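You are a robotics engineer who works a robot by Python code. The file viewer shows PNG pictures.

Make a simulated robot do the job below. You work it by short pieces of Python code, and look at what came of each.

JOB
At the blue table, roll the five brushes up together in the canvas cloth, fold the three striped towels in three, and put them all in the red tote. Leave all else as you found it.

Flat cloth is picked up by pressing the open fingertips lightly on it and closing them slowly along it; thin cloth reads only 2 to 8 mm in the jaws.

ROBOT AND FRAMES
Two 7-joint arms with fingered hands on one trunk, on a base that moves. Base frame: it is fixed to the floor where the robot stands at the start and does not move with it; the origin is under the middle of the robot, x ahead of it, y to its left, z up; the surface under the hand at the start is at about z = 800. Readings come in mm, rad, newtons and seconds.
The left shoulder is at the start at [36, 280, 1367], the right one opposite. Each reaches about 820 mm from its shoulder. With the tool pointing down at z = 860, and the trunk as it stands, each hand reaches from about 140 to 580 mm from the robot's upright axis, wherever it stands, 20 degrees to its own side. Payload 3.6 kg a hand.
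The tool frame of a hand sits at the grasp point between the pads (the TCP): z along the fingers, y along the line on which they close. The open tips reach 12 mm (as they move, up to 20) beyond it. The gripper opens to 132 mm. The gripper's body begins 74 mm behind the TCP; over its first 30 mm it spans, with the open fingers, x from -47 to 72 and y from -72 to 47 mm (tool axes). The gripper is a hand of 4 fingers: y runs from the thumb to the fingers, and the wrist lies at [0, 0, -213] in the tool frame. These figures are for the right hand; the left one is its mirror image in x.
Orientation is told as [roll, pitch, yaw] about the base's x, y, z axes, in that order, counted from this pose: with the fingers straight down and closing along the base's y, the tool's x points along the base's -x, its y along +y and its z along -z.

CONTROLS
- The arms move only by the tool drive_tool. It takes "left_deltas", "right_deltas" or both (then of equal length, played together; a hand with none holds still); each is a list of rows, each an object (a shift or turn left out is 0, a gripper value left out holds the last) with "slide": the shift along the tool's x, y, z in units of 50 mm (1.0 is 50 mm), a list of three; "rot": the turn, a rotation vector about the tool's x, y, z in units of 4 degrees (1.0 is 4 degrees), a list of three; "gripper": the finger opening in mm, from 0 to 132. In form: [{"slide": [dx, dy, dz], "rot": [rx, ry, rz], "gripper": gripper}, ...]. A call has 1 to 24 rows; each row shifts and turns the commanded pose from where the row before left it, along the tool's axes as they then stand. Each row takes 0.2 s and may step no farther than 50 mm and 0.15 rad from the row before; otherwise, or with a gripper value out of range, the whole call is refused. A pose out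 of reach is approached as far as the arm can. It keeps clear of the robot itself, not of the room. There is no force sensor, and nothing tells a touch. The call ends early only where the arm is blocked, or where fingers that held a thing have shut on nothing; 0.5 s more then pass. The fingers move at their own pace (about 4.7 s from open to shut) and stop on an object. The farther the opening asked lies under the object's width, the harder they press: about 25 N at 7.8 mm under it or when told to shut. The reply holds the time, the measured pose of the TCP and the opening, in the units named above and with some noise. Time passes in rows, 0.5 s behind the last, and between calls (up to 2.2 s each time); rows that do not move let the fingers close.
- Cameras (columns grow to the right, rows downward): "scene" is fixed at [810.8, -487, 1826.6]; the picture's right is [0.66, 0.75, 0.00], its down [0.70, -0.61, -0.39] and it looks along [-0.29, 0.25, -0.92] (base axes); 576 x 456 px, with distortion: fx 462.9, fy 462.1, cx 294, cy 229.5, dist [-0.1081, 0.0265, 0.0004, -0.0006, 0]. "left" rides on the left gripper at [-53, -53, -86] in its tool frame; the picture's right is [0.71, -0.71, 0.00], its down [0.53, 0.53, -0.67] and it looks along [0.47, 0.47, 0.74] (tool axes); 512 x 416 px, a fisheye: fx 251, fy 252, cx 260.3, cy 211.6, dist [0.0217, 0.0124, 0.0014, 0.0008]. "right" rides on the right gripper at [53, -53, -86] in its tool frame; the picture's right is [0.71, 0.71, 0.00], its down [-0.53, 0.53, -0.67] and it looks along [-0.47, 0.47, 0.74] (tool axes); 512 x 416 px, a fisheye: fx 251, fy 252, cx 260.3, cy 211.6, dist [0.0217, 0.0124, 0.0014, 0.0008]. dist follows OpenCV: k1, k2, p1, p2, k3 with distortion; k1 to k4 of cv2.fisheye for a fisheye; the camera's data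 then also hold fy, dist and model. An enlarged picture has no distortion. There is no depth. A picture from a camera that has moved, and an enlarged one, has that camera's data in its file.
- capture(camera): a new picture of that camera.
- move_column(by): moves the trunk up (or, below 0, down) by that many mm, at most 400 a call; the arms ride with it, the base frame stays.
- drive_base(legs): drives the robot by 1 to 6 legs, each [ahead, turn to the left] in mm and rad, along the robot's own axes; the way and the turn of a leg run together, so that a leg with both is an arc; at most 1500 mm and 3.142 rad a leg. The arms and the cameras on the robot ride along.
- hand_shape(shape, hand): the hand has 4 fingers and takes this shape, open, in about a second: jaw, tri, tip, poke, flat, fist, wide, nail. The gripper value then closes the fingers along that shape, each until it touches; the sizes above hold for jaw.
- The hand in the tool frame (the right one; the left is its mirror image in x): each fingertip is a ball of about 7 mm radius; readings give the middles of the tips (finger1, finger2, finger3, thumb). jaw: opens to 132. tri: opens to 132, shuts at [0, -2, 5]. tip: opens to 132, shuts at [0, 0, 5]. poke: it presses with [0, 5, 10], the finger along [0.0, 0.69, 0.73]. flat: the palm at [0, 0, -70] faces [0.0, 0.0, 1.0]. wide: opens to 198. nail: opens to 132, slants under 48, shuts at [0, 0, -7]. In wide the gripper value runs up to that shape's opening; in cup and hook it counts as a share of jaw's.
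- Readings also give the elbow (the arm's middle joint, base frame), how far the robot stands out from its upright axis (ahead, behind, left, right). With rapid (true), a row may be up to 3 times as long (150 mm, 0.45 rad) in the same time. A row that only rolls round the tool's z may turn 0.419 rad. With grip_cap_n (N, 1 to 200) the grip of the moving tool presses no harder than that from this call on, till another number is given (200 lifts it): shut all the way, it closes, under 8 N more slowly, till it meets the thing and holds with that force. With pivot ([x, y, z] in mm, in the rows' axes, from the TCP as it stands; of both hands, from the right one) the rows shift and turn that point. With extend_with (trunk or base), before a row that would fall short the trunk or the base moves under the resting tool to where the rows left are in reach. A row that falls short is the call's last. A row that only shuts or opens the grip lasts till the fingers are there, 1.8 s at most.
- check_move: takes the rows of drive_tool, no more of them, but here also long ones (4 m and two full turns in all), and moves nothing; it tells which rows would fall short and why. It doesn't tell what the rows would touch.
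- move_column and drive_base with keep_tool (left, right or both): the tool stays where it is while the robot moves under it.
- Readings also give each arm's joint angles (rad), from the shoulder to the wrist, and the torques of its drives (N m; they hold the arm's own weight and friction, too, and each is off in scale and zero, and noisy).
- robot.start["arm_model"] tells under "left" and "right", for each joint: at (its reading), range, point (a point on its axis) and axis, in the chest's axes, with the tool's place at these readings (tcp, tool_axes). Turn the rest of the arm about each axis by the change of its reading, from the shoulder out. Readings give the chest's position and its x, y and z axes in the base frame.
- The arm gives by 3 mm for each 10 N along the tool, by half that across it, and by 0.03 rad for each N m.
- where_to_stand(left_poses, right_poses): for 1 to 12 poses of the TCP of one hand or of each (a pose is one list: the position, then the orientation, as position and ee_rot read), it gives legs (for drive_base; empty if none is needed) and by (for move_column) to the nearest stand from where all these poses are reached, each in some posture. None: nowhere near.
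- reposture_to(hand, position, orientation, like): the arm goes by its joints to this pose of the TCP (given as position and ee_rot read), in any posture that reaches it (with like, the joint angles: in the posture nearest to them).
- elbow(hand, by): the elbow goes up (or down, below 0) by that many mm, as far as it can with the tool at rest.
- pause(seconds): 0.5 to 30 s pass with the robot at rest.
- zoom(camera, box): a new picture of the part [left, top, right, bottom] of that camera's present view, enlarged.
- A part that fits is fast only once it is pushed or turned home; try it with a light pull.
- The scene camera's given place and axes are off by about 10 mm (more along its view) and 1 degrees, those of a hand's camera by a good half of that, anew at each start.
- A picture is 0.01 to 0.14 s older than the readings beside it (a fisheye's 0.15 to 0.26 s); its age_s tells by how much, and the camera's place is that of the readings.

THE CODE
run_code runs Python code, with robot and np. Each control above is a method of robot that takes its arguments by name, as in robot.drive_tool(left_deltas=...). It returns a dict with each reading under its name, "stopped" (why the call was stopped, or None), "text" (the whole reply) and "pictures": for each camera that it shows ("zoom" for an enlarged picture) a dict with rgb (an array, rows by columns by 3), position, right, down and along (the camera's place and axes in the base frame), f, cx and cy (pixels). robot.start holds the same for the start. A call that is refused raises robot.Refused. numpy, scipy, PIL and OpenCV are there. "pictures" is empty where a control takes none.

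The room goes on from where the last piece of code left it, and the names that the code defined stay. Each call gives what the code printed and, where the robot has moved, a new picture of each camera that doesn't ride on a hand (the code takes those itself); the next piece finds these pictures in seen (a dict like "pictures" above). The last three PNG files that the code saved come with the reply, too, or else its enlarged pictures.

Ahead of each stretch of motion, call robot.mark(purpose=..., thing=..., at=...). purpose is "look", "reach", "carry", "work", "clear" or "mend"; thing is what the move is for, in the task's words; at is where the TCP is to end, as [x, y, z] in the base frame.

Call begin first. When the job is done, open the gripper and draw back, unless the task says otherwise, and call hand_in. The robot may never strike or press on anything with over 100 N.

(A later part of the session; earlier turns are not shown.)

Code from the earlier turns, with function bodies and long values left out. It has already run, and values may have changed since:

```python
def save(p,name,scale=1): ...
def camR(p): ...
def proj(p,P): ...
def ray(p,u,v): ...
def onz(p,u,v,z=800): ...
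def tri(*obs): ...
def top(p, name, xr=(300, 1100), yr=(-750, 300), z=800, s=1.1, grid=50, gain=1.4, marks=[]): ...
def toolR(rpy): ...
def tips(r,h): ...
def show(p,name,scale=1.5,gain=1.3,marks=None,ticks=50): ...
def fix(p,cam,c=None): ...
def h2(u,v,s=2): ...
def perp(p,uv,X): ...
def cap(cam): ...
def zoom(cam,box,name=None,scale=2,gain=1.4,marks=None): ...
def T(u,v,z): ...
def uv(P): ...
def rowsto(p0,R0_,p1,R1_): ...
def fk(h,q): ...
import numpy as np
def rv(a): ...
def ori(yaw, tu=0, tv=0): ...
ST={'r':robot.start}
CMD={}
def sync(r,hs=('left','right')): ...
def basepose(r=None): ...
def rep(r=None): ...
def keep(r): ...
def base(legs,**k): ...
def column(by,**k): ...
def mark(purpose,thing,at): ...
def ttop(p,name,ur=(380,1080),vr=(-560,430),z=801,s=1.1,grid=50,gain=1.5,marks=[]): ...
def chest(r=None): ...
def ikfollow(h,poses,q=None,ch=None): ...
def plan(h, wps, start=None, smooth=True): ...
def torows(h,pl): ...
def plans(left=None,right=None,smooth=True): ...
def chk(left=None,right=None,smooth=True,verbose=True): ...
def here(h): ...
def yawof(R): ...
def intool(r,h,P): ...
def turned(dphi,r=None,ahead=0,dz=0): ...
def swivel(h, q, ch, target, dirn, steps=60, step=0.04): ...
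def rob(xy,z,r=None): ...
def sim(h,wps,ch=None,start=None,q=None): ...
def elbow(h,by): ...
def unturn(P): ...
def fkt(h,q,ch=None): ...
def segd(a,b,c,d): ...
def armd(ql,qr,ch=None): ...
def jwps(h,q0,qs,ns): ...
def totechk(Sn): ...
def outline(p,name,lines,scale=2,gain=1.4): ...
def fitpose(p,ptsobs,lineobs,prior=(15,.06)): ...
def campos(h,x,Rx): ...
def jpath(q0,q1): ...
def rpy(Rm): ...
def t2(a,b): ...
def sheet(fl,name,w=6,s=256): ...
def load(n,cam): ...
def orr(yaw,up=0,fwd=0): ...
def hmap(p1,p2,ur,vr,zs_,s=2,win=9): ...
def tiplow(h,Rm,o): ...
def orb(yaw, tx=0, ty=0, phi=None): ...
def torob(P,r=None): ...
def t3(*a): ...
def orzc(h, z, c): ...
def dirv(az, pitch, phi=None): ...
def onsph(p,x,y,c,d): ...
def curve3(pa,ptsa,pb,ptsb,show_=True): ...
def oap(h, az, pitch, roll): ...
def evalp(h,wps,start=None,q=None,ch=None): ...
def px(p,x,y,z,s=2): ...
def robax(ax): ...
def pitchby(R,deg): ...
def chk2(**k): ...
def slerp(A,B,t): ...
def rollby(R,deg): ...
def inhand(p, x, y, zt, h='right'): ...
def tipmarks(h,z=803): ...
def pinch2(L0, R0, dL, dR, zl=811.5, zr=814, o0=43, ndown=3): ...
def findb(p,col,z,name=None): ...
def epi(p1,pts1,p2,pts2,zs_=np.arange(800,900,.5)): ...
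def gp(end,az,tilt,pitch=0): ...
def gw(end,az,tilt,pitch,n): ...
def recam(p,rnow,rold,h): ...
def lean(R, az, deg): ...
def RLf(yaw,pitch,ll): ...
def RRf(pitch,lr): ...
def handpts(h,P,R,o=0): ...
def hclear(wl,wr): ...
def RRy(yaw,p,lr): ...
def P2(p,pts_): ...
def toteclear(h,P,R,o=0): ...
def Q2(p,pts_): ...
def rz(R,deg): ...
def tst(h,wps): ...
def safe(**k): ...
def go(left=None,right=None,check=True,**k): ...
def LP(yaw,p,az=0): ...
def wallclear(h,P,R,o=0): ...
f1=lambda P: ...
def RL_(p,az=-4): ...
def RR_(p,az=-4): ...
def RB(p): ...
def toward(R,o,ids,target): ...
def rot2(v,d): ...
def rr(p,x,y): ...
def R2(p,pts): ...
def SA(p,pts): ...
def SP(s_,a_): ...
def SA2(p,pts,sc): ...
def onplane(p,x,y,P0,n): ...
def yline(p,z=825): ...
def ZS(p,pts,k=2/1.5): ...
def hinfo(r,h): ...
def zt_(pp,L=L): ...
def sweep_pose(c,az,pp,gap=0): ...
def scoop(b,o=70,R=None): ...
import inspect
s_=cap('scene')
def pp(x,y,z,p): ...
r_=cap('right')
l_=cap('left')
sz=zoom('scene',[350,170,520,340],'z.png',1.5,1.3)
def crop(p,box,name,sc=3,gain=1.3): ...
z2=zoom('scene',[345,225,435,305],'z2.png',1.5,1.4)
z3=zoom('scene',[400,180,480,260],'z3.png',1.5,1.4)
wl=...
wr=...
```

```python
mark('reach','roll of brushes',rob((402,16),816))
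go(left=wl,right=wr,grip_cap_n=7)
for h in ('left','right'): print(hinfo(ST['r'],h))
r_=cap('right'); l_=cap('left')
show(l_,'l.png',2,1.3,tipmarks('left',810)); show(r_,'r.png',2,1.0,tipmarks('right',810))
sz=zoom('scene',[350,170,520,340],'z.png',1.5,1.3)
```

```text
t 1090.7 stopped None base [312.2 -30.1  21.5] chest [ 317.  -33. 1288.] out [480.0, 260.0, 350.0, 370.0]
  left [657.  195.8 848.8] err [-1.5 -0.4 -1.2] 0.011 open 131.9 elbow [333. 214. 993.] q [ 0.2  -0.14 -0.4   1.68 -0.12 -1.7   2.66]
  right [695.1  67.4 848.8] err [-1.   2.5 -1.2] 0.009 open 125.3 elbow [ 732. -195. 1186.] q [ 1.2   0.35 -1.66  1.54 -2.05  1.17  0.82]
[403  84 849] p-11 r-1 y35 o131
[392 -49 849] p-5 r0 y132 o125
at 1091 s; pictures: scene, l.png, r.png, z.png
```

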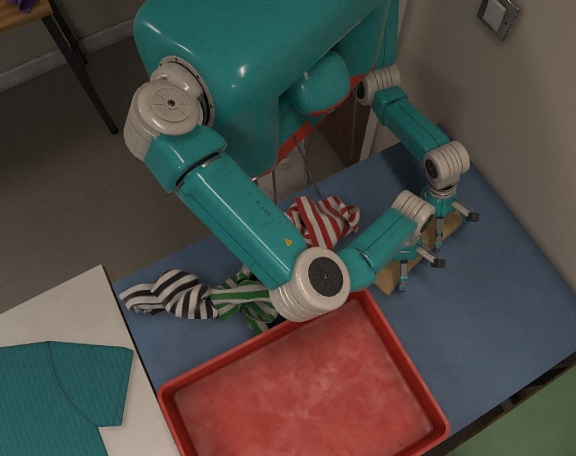

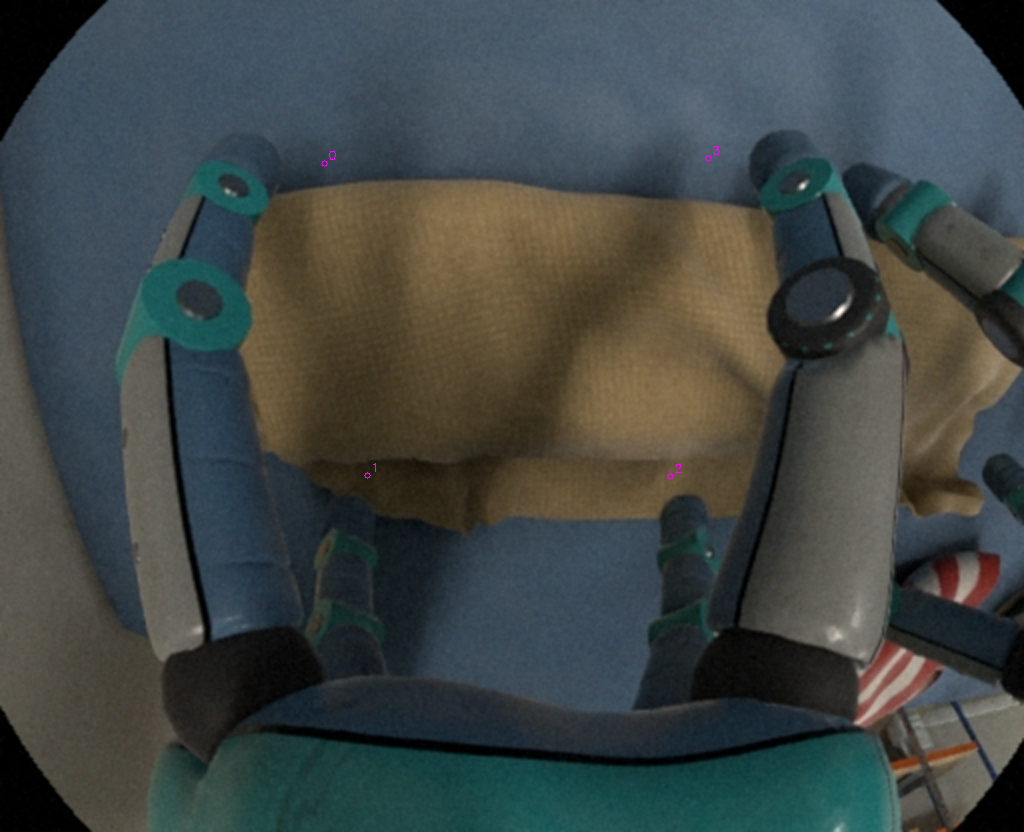

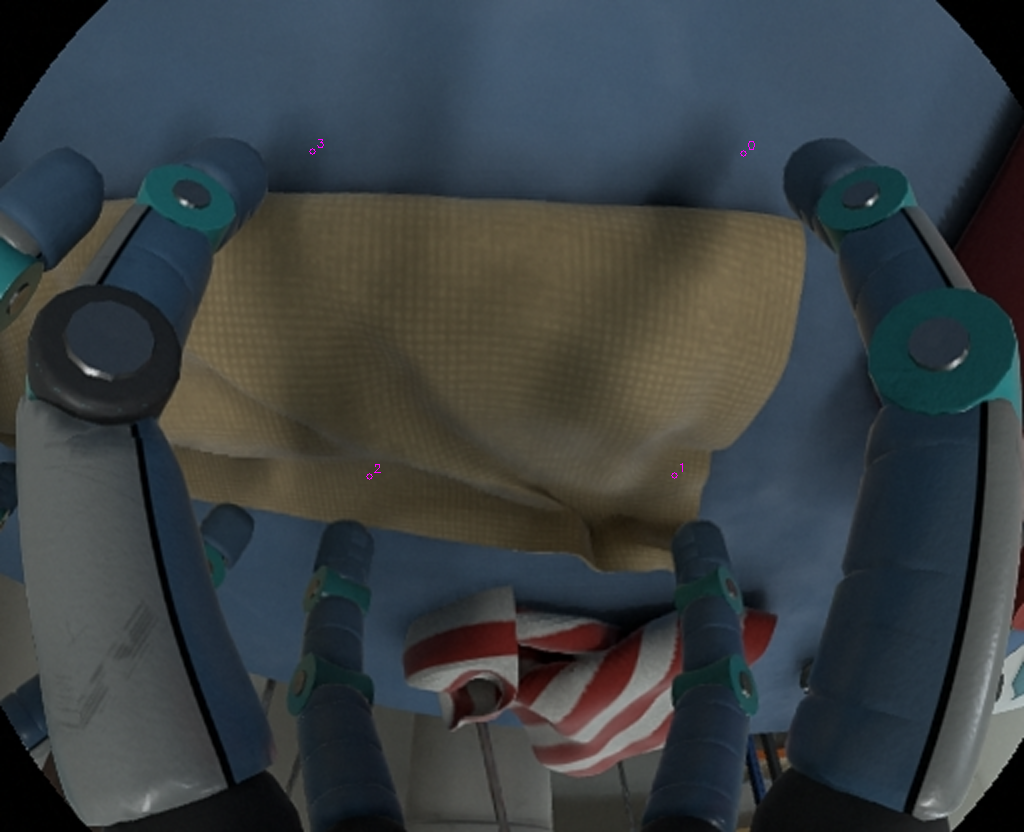

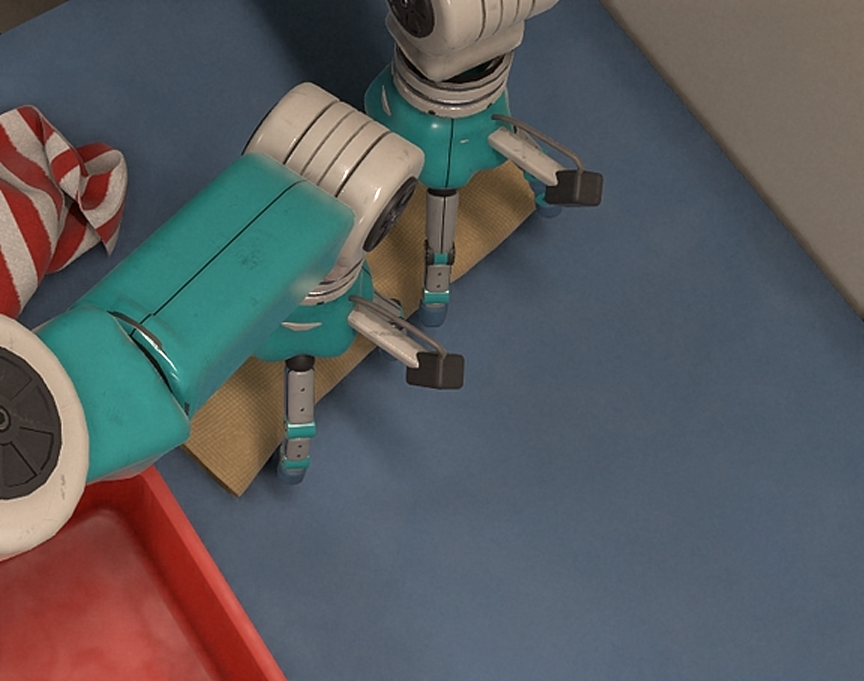

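```python
wl=[(rob((408,84),828),LP(405,-7,-8),3,132),(rob((410,83),815.3),LP(405,0,-8),3,132)]
wr=[(rob((393,-50),830),LP(135,-3,-2),3,122),(rob((393,-49),817.3),LP(135,0,-2),3,120)]
go(left=wl,right=wr)
for h in ('left','right'): print(hinfo(ST['r'],h),ST['r'][h+'_fingertips'])
r_=cap('right'); l_=cap('left')
show(l_,'l.png',2,1.3); show(r_,'r.png',2,1.0)
```

```text
t 1092.3 stopped None base [312.2 -30.1  21.5] chest [ 317.  -33. 1288.] out [510.0, 260.0, 350.0, 360.0]
  left [661.8 196.7 815.2] err [-1.7 -0.4 -0.1] 0.008 open 131.9 elbow [ 375.  232. 1009.] q [ 0.36 -0.12 -0.37  1.39  0.03 -1.75  2.71]
  right [695.1  71.2 816.8] err [-0.8  3.2 -0.5] 0.011 open 120.1 elbow [ 719. -186. 1165.] q [ 1.14  0.29 -1.64  1.35 -1.93  1.12  0.65]
[408  83 815] p0 r0 y36 o131 [[-73.0, -0.3, 4.5], [0.1, 72.8, 5.6], [73.4, -0.8, 4.3], [-0.8, -73.2, 5.7]]
[393 -46 817] p0 r0 y132 o120 [[65.4, -0.3, 4.1], [0.2, 67.4, 5.1], [-68.0, -0.5, 5.1], [-0.2, -66.1, 5.0]]
at 1092 s; pictures: scene, l.png, r.png
```

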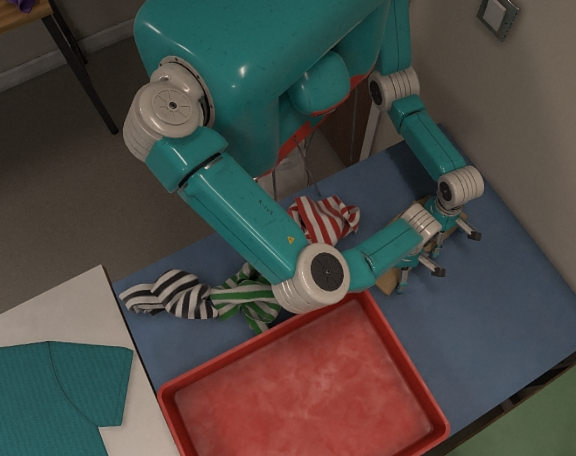

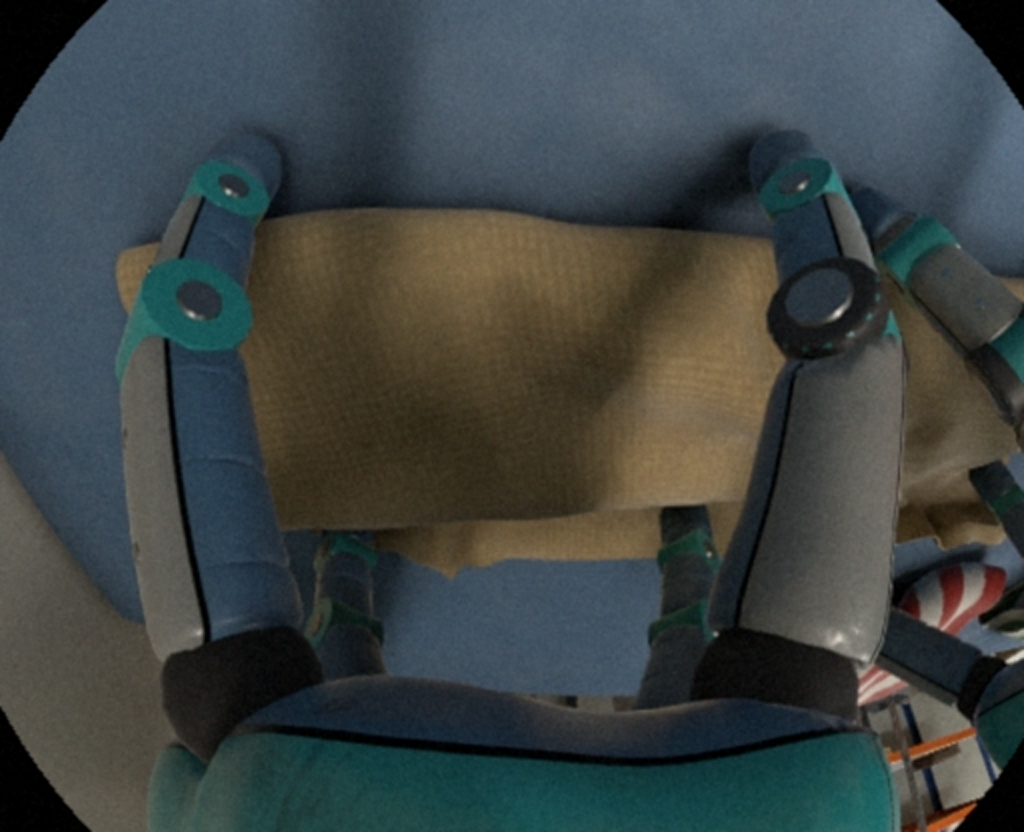

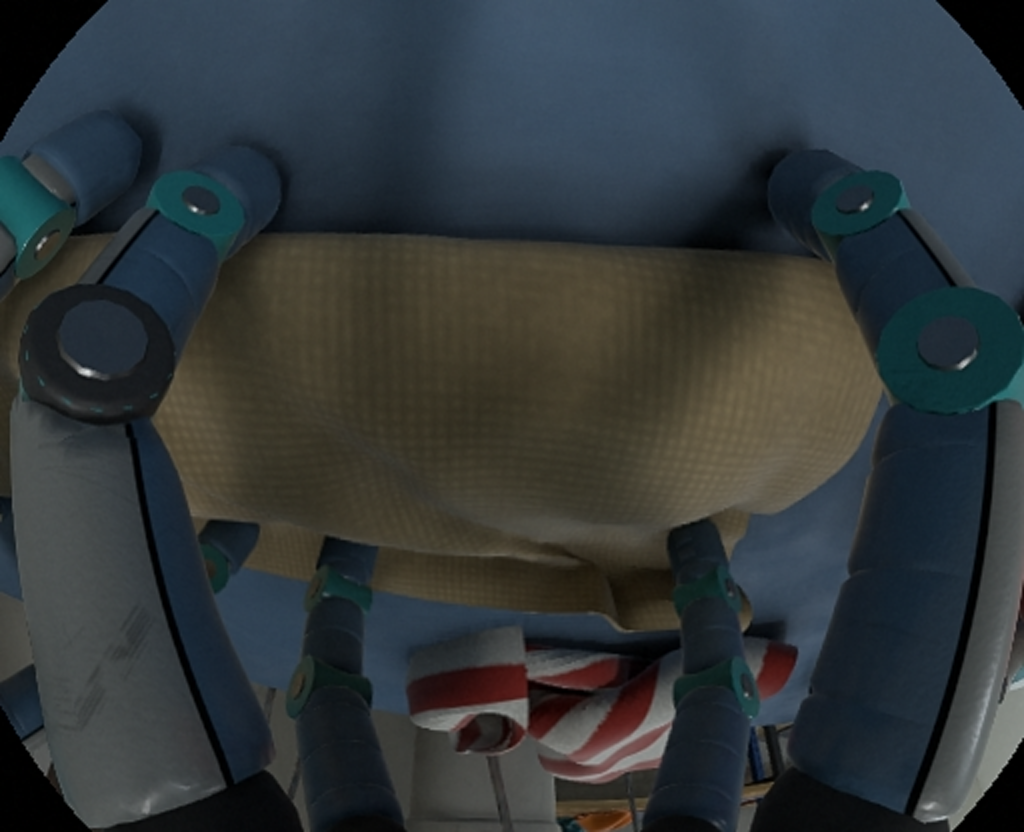

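```python
go(left=[(rob((409,83),814.5),LP(405,0,-8),6,84),(None,None,3)],right=[(rob((393,-49),816.5),LP(135,0,-2),6,70),(None,None,3)],smooth=False,check=False,grip_cap_n=7)
for h in ('left','right'): print(hinfo(ST['r'],h),ST['r'][h+'_fingertips'])
r_=cap('right'); l_=cap('left')
show(l_,'l.png',2,1.3); show(r_,'r.png',2,1.0)
sz=zoom('scene',[350,170,520,340],'z.png',1.5,1.3)
```

```text
t 1095.2 stopped None base [312.2 -30.1  21.5] chest [ 317.  -33. 1288.] out [510.0, 260.0, 350.0, 360.0]
  left [661.3 196.4 814.8] err [-1.3 -0.4  0.3] 0.013 open 73.4 elbow [ 375.  232. 1008.] q [ 0.36 -0.12 -0.37  1.39  0.03 -1.74  2.7 ]
  right [694.8  71.3 816.8] err [-1.1  3.2  0.3] 0.010 open 68.2 elbow [ 718. -185. 1165.] q [ 1.14  0.29 -1.64  1.36 -1.93  1.12  0.65]
[408  83 815] p0 r0 y36 o73 [[-43.1, 0.4, 5.9], [0.6, 38.0, 5.5], [43.9, -0.2, 6.2], [-0.2, -45.0, 4.9]]
[393 -46 817] p0 r0 y132 o68 [[41.1, -0.2, 5.9], [-0.2, 37.3, 5.3], [-35.6, -0.6, 5.4], [-0.3, -44.4, 5.0]]
at 1097 s; pictures: scene, l.png, r.png, z.png
```

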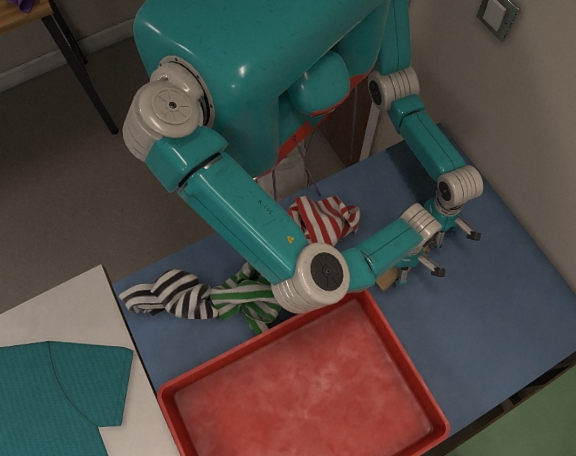

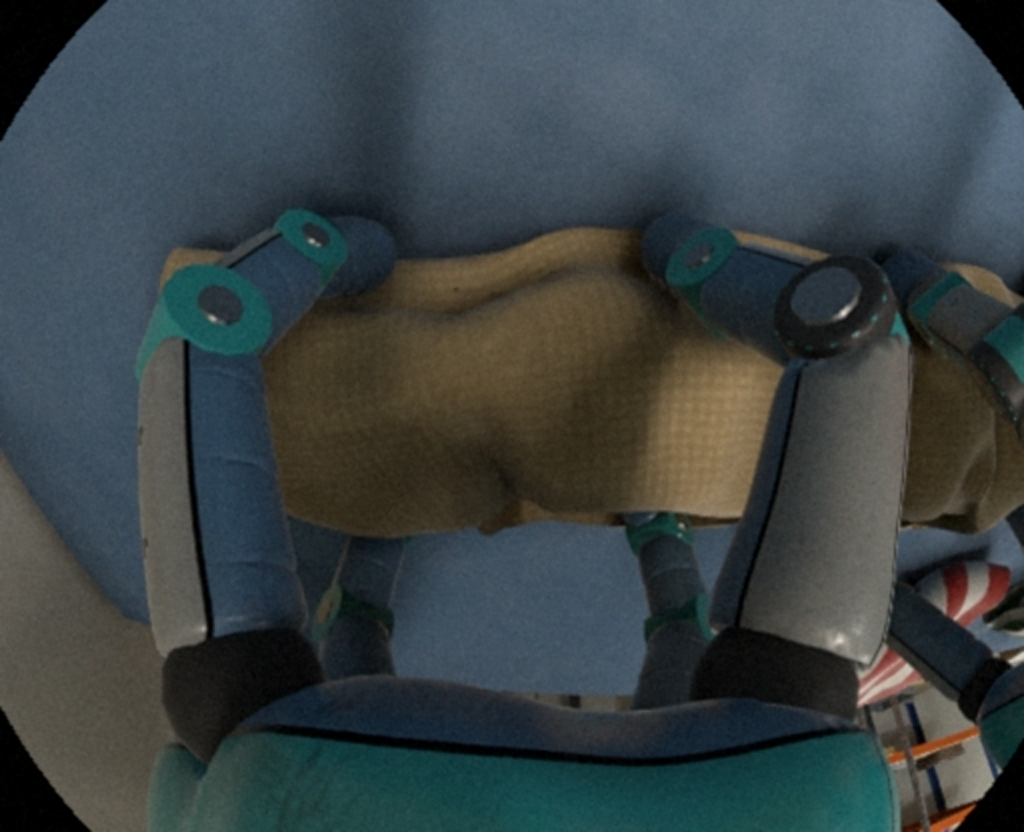

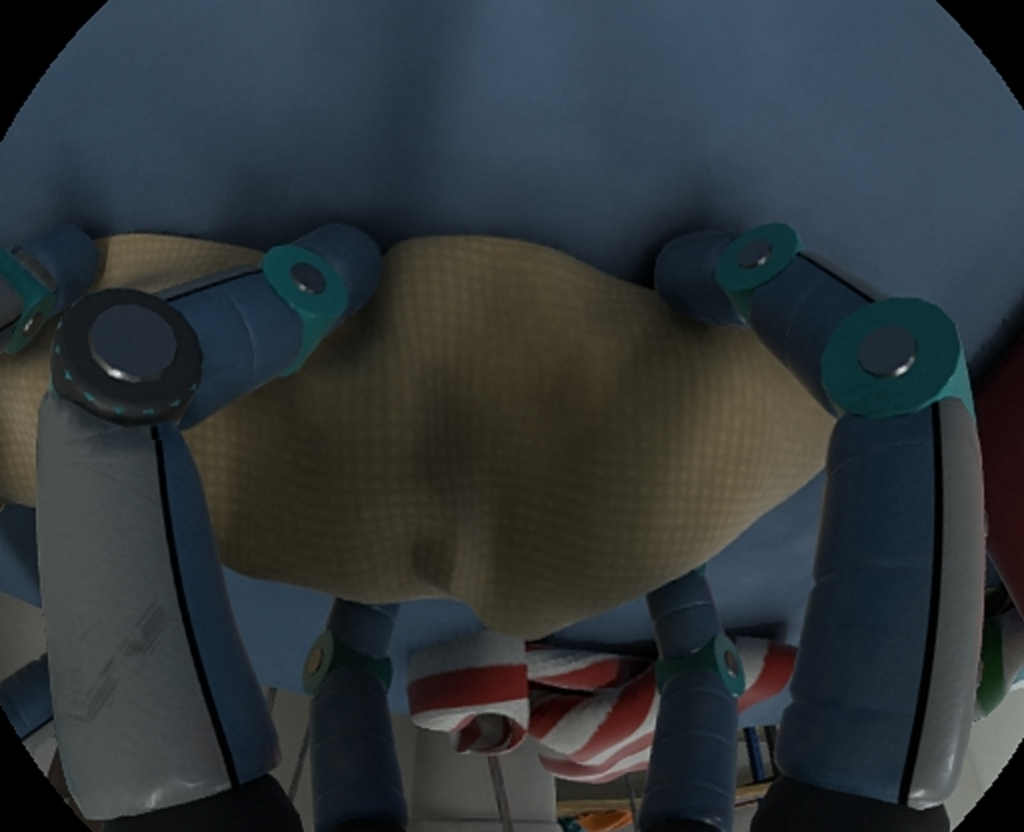

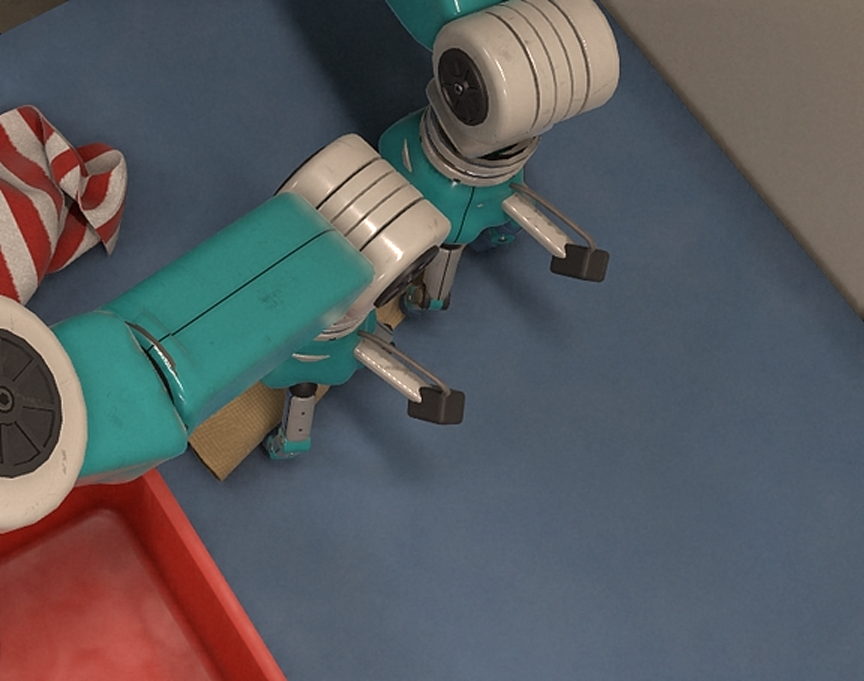

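```python
go(left=[(None,None,5,55),(None,None,2)],right=[(None,None,5,50),(None,None,2)],smooth=False,check=False,grip_cap_n=7)
for h in ('left','right'): print(hinfo(ST['r'],h),ST['r'][h+'_fingertips'])
r_=cap('right'); l_=cap('left')
show(l_,'l.png',2,1.3); show(r_,'r.png',2,1.0)
print(ST['r']['text'][:300])
```

```text
t 1100.9 stopped None base [312.2 -30.1  21.5] chest [ 317.  -33. 1288.] out [510.0, 260.0, 350.0, 360.0]
  left [660.7 197.  815. ] err [-1.8  0.2  0.5] 0.021 open 60.7 elbow [ 375.  233. 1008.] q [ 0.36 -0.12 -0.37  1.4   0.04 -1.75  2.7 ]
  right [695.4  70.6 816.4] err [-0.6  2.5 -0.1] 0.005 open 65.0 elbow [ 718. -185. 1165.] q [ 1.14  0.29 -1.64  1.35 -1.93  1.12  0.64]
[407  84 815] p0 r0 y35 o60 [[-39.8, -0.1, 5.6], [-0.5, 34.3, 4.8], [43.2, -0.4, 6.2], [-0.7, -33.7, 3.9]]
[393 -46 816] p0 r0 y132 o65 [[39.7, 0.2, 5.8], [0.3, 35.4, 5.0], [-34.2, -0.3, 4.3], [-0.3, -41.2, 5.1]]
time: 1100.9
left_position: [687.6, 50.5, 815.0]
left_ee_rot: [0.002, 0.0, 0.783]
left_opening: 60.7
left_shape: jaw
left_fingertips: [[-39.8, -0.1, 5.6], [-0.5, 34.3, 4.8], [43.2, -0.4, 6.2], [-0.7, -33.7, 3.9]]
left_joint angles: [0.358, -0.117, -0.372, 1.395, 0.035, -1.747, 2.7]
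left_joint torque
at 1101 s; pictures: scene, l.png, r.png
```

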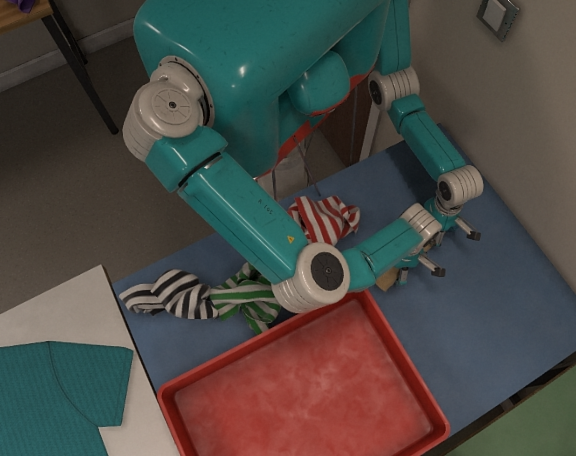

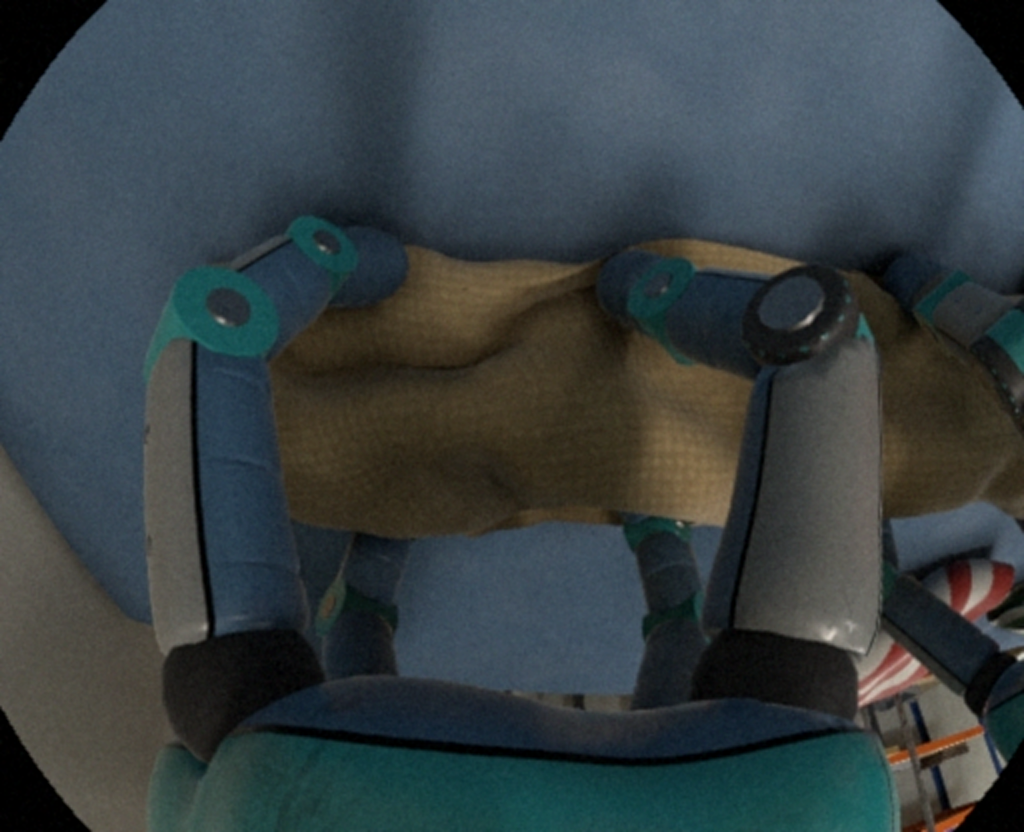

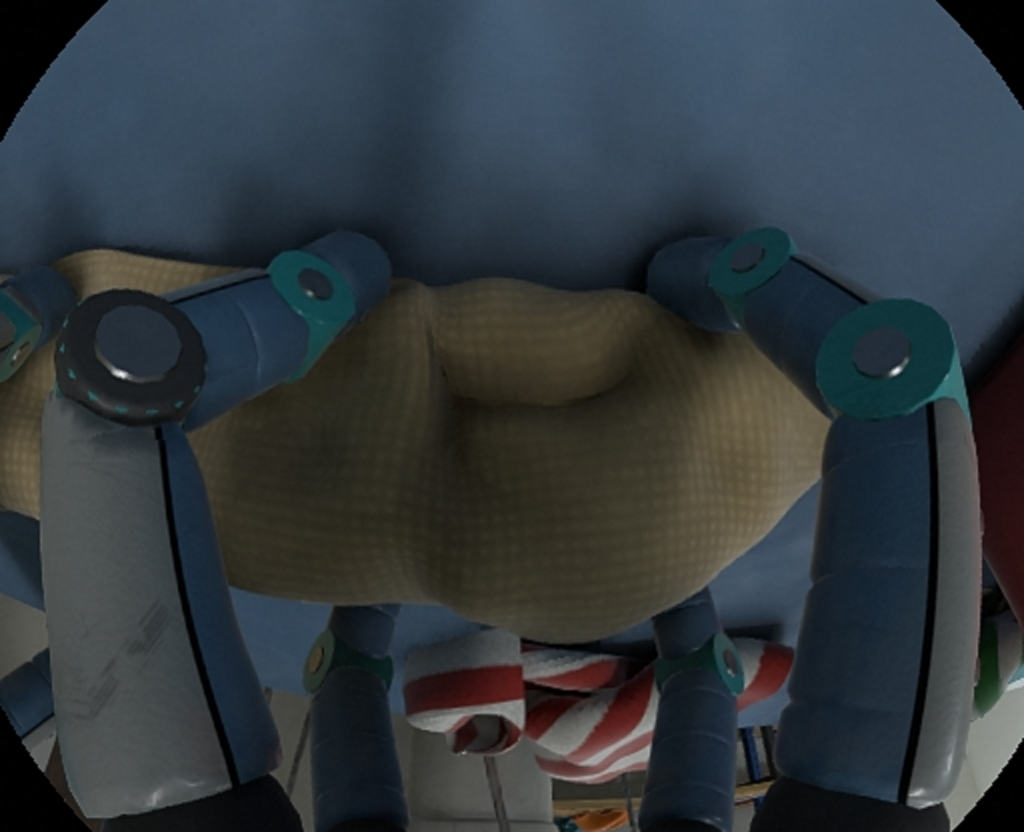

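```python
mark('carry','roll of brushes',rob((401,17),841))
go(left=[(rob((409,83),839.5),LP(405,0,-8),5)],right=[(rob((393,-49),841.5),LP(135,0,-2),5)],check=False)
for h in ('left','right'): print(hinfo(ST['r'],h),ST['r'][h+'_fingertips'])
r_=cap('right'); l_=cap('left')
show(l_,'l.png',2,1.3); show(r_,'r.png',2,1.0)
sz=zoom('scene',[350,170,520,340],'z.png',1.5,1.3)
```

```text
t 1103.0 stopped None base [312.2 -30.1  21.5] chest [ 317.  -33. 1289.] out [510.0, 260.0, 350.0, 360.0]
  left [660.8 196.6 837.8] err [-1.7 -0.2 -1.7] 0.021 open 60.1 elbow [ 377.  235. 1010.] q [ 0.37 -0.11 -0.38  1.46  0.05 -1.82  2.72]
  right [695.2  70.6 840.6] err [-0.7  2.6 -0.9] 0.005 open 64.4 elbow [ 727. -190. 1179.] q [ 1.18  0.32 -1.62  1.43 -1.91  1.16  0.67]
[407  83 838] p0 r0 y35 o60 [[-40.0, 0.3, 5.8], [0.4, 33.3, 5.2], [43.2, -0.4, 6.2], [0.1, -33.0, 3.9]]
[393 -46 841] p0 r0 y132 o64 [[39.7, 0.2, 5.8], [0.3, 35.4, 5.0], [-34.2, -0.3, 4.3], [-0.3, -41.2, 5.1]]
at 1105 s; pictures: scene, l.png, r.png, z.png
```

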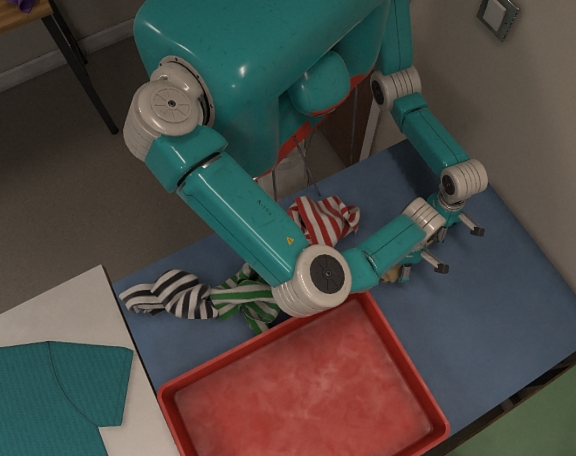

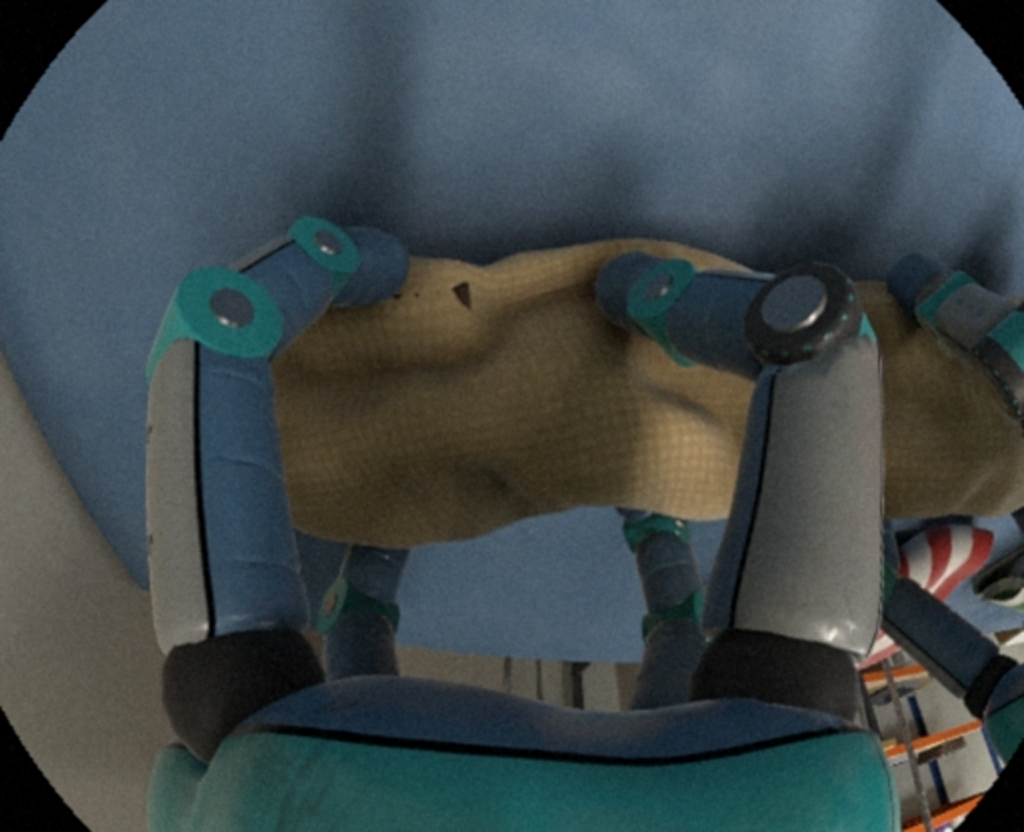

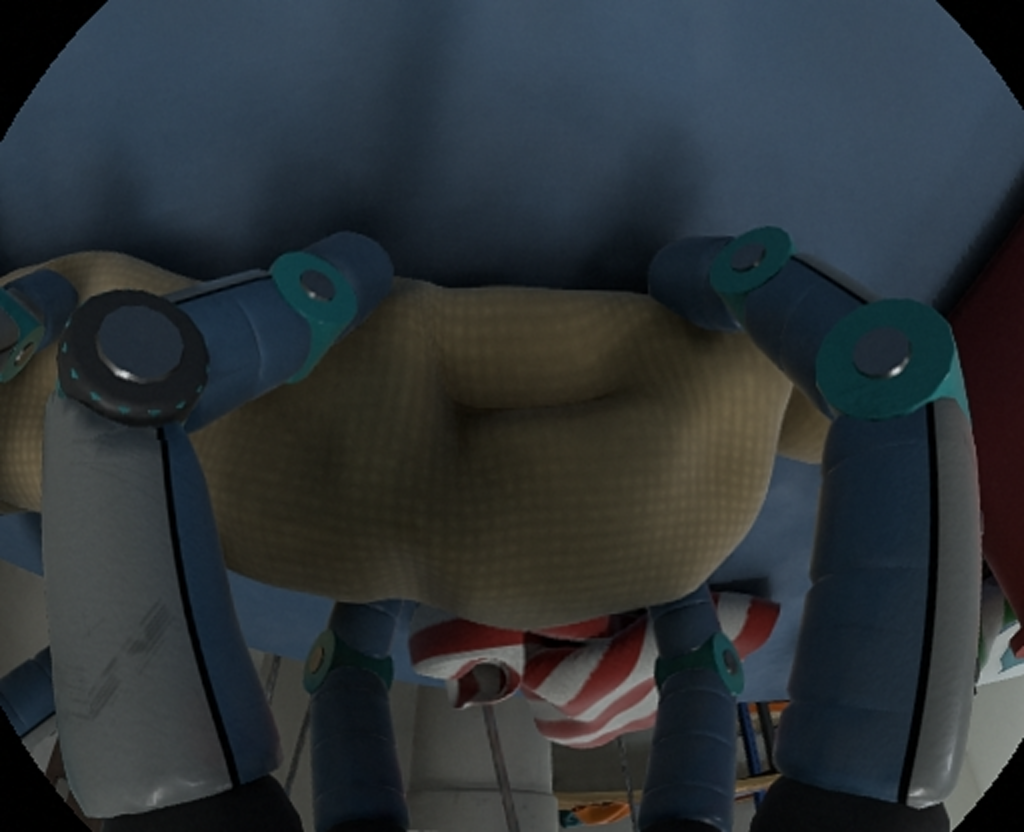

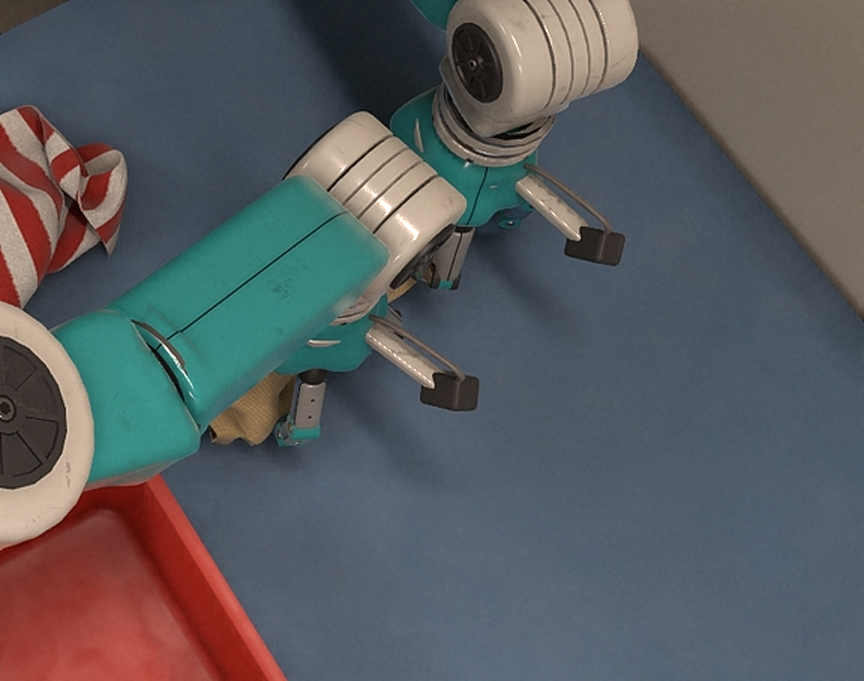

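```python
G0={h:(torob(CMD[h][0]).copy(),CMD[h][1].copy()) for h in ('left','right')}
M0=(G0['left'][0]+G0['right'][0])/2
d_=G0['left'][0]-G0['right'][0]; AX0=-np.degrees(np.arctan2(d_[0],d_[1])); print(M0,AX0)
from scipy.spatial.transform import Rotation as Ro
def rigid(mid,ax,pitch):
    # pose of both hands (robot frame mid, axis angle, pitch about the roll's axis)
    Rm=Ro.from_euler('z',ax,degrees=True).as_matrix()@Ro.from_euler('y',pitch,degrees=True).as_matrix()@Ro.from_euler('z',-AX0,degrees=True).as_matrix()
    o={}
    for h,y0,a0 in (('left',405,-8),('right',135,-2)):
        P=np.array(mid,float)+Rm@(G0[h][0]-M0)
        o[h]=(rob(P[:2],P[2]),LP(y0+a0-AX0,pitch,ax))
    return o
o_=rigid(M0,AX0,0)
for h in o_: print(np.round(T(*o_[h][0])-CMD[h][0],2), np.abs(o_[h][1]-CMD[h][1]).max())
o_=rigid(M0,AX0,-10); print(o_['left'][1][:,2], LP(405,-10,0)[:,2])
way=[((420,15,890),-5,-5,4),((490,0,950),1,-8,5),((573,-15,968),7,-7,7)]
wl=[rigid(m,a,p)['left']+(n,) for m,a,p,n in way]; wr=[rigid(m,a,p)['right']+(n,) for m,a,p,n in way]
tst('left',wl);tst('right',wr);print(hclear(wl,wr))
fin=[((573,-15,950),7,-7,3),((548,-15,918),7,-5,4)]
tst('left',wl+[rigid(m,a,p)['left']+(n,) for m,a,p,n in fin]);tst('right',wr+[rigid(m,a,p)['right']+(n,) for m,a,p,n in fin])
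```

```text
[401.   17.  840.5] -6.911227119024636
[ 0. -0.  0.] 2.220446049250313e-16
[0. 0. 0.] 4.440892098500626e-16
[ 0.174  0.006 -0.985] [ 0.171  0.027 -0.985]
left q [ 0.97 -0.17 -0.11  0.94  0.04 -1.74  2.93] elbow vmax 239 zmin 1010 rob [ 285.  177. 1129.] err 0.0 ['every row is in reach']
right q [ 1.41  0.32 -1.46  0.91 -1.66  1.23 -0.12] elbow vmax -158 zmin 1187 rob [ 350. -275. 1252.] err 0.0 ['every row is in reach']
[23, 23, 23]
left q [ 0.86 -0.18 -0.14  0.96  0.02 -1.69  2.93] elbow vmax 239 zmin 1010 rob [ 265.  179. 1102.] err 0.0 ['every row is in reach']
right q [ 1.33  0.3  -1.5   0.93 -1.69  1.18 -0.08] elbow vmax -152 zmin 1187 rob [ 344. -277. 1225.] err 0.0 ['every row is in reach']
at 1107 s; pictures: scene
```

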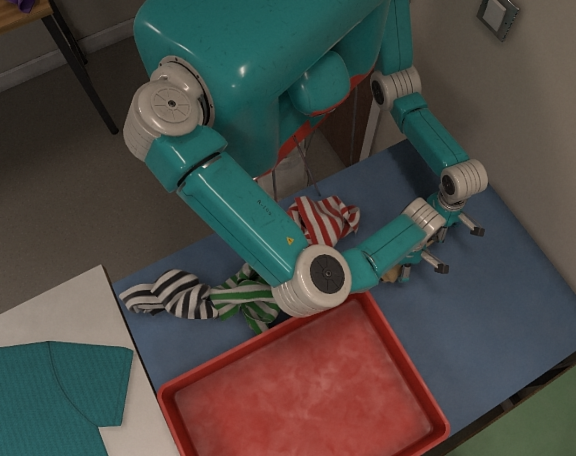

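```python
way=[((420,15,890),-5,-5,4),((490,0,950),0,-8,5),((573,-15,968),5,-7,7)]
wl=[rigid(m,a,p)['left']+(n,) for m,a,p,n in way]; wr=[rigid(m,a,p)['right']+(n,) for m,a,p,n in way]
mark('carry','roll of brushes',(811,-233,818))
go(left=wl,right=wr,check=False)
for h in ('left','right'): print(hinfo(ST['r'],h),ST['r'][h+'_fingertips'])
r_=cap('right'); l_=cap('left')
show(l_,'l.png',2,1.3); show(r_,'r.png',2,1.0)
sz=zoom('scene',[400,180,576,380],'z.png',1.5,1.3)
```

```text
t 1111.2 stopped None base [312.2 -30.1  21.5] chest [ 318.  -33. 1289.] out [670.0, 260.0, 360.0, 350.0]
  left [820.8 224.3 965.5] err [-0.7 -0.8 -1.5] 0.023 open 59.9 elbow [ 513.  241. 1130.] q [ 0.97 -0.16 -0.12  0.94  0.06 -1.74  2.87]
  right [881.3 107.7 967. ] err [ 0.8  1.7 -2. ] 0.013 open 63.5 elbow [ 738. -156. 1253.] q [ 1.41  0.31 -1.47  0.9  -1.65  1.24 -0.08]
[566  51 966] p-6 r0 y47 o59 [[-40.0, 0.3, 5.8], [0.4, 33.3, 5.2], [42.0, 0.2, 6.4], [0.1, -33.0, 3.9]]
[580 -80 967] p-6 r0 y144 o63 [[39.2, 0.2, 6.1], [0.4, 35.7, 5.9], [-34.2, -0.3, 4.3], [0.0, -40.9, 4.8]]
at 1113 s; pictures: scene, l.png, r.png, z.png
```

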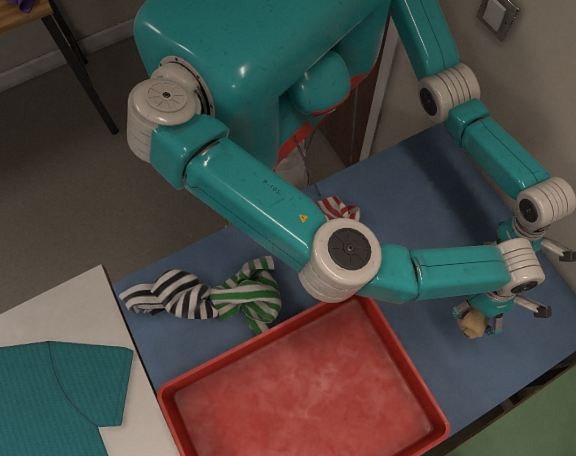

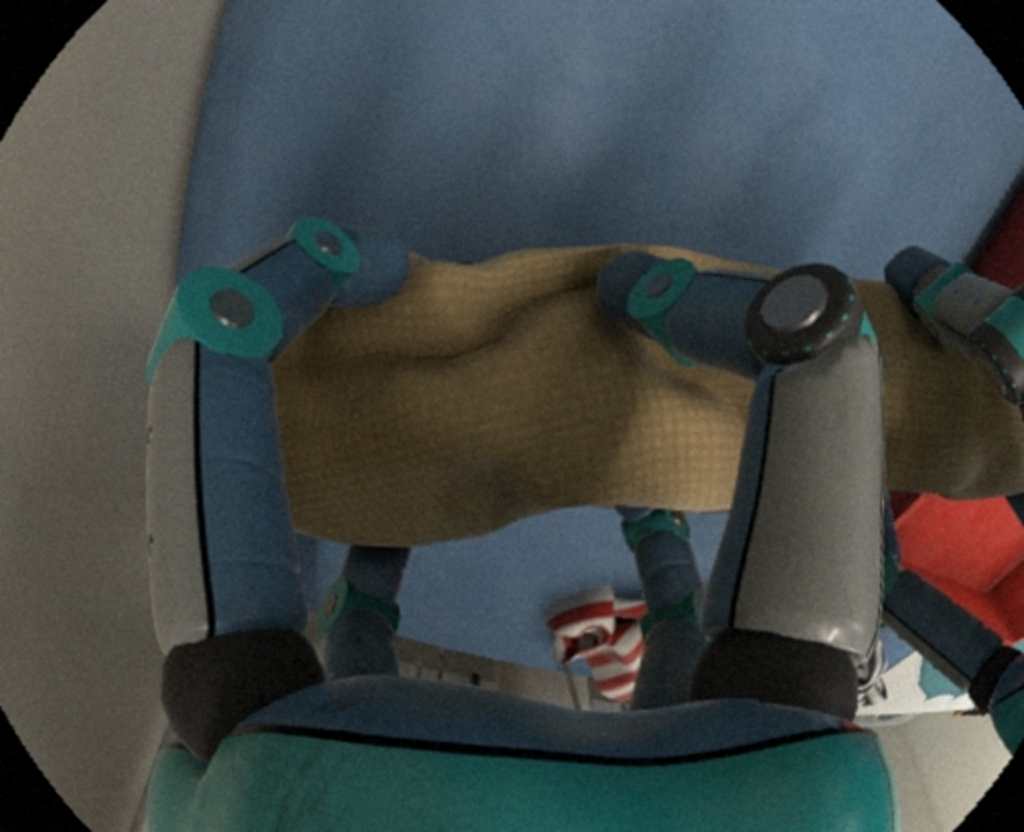

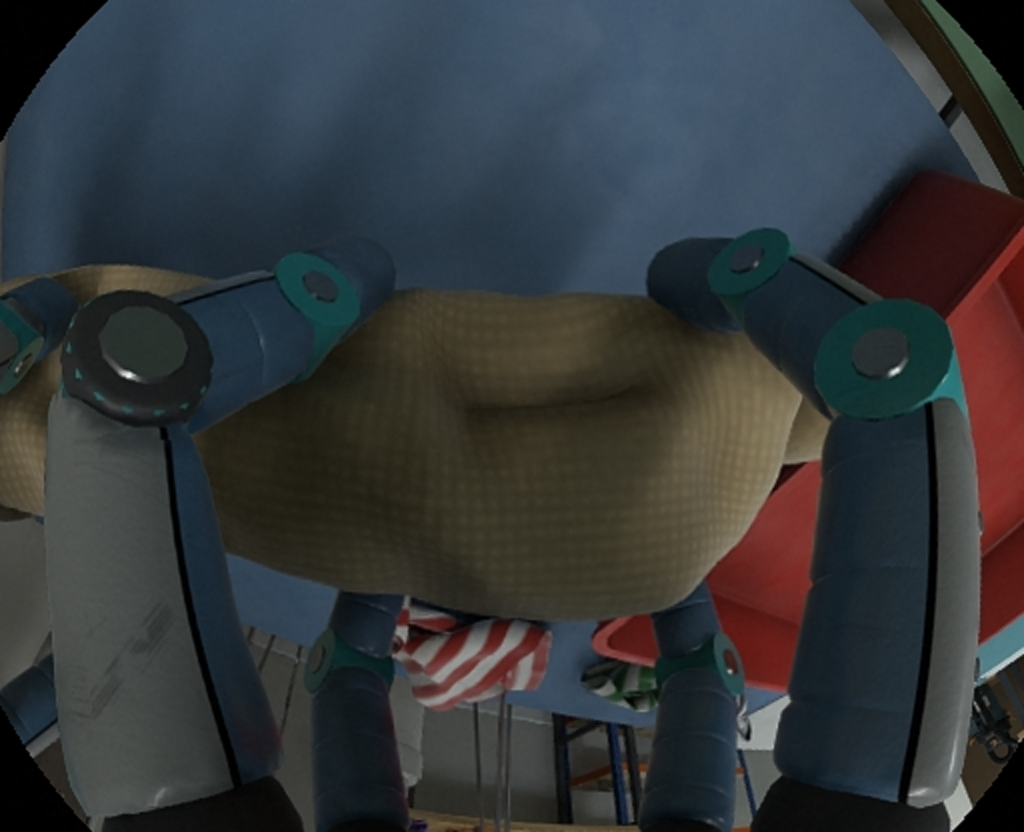

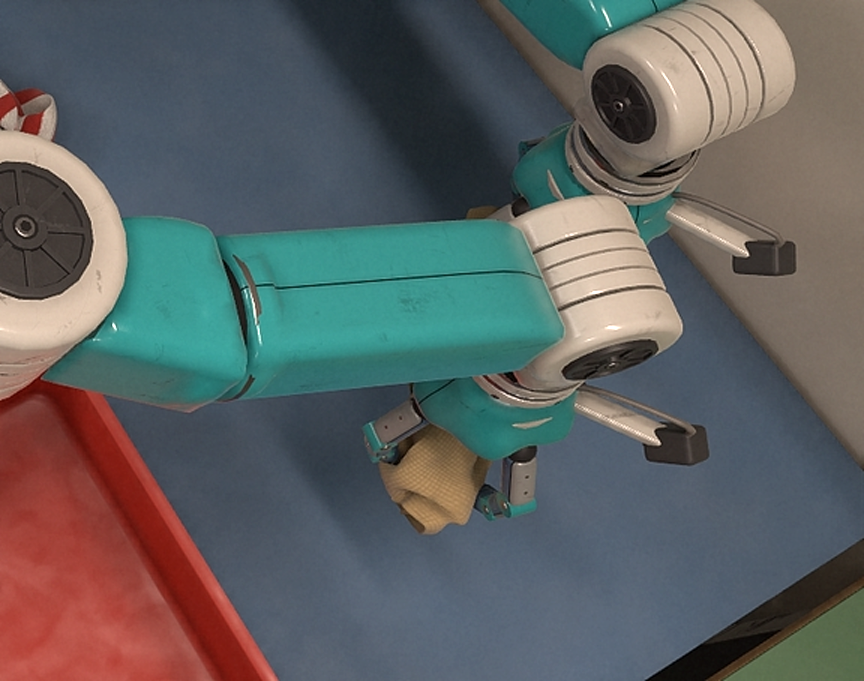

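```python
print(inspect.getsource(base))
base([[0,-44.5]])
print(basepose())
for h in ('left','right'): print(hinfo(ST['r'],h),ST['r'][h+'_fingertips'],np.round(uv(CMD[h][0])))
r_=cap('right'); l_=cap('left')
show(l_,'l.png',2,1.3); show(r_,'r.png',2,1.0)
s_=cap('scene'); show(s_,'s.png',2,1.2)
```

```text
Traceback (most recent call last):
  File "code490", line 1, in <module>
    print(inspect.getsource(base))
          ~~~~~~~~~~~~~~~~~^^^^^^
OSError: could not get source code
at 1113 s; pictures: none, as the robot has not moved
```

```python
base([[0,-44.5]])
print(basepose())
for h in ('left','right'): print(hinfo(ST['r'],h),ST['r'][h+'_fingertips'],np.round(uv(CMD[h][0])),np.round(torob(CMD[h][0]),1))
r_=cap('right'); l_=cap('left')
show(l_,'l.png',2,1.3); show(r_,'r.png',2,1.0)
s_=cap('scene'); show(s_,'s.png',2,1.2)
```

```text
t 1121.4 stopped None base [328.4   1.3 -22.9] chest [ 331.    6. 1289.] out [670.0, 260.0, 360.0, 350.0]
  left [ 870.5 -161.4  965.6] err [0. 0. 0.] 0.000 open 59.8 elbow [ 662.   66. 1129.] q [ 0.97 -0.16 -0.12  0.94  0.06 -1.74  2.88]
  right [ 832.7 -287.2  966.8] err [0. 0. 0.] 0.000 open 63.4 elbow [ 547. -376. 1253.] q [ 1.41  0.31 -1.47  0.91 -1.65  1.24 -0.07]
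(np.float64(328.3714859852287), np.float64(1.3443183599028654), np.float64(-22.89420018005871))
[563  61 966] p-6 r0 y47 o59 [[-39.0, -0.3, 6.3], [0.7, 32.5, 5.2], [42.0, 0.2, 6.4], [0.1, -33.0, 3.9]] [ 870. -161.  966.] [562.7  60.9 965.6]
[577 -70 967] p-6 r0 y145 o63 [[39.5, -0.1, 5.9], [0.4, 36.7, 4.7], [-34.2, -0.3, 4.3], [0.0, -40.9, 4.8]] [ 833. -287.  967.] [576.8 -69.6 966.8]
at 1123 s; pictures: scene, l.png, r.png, s.png
```

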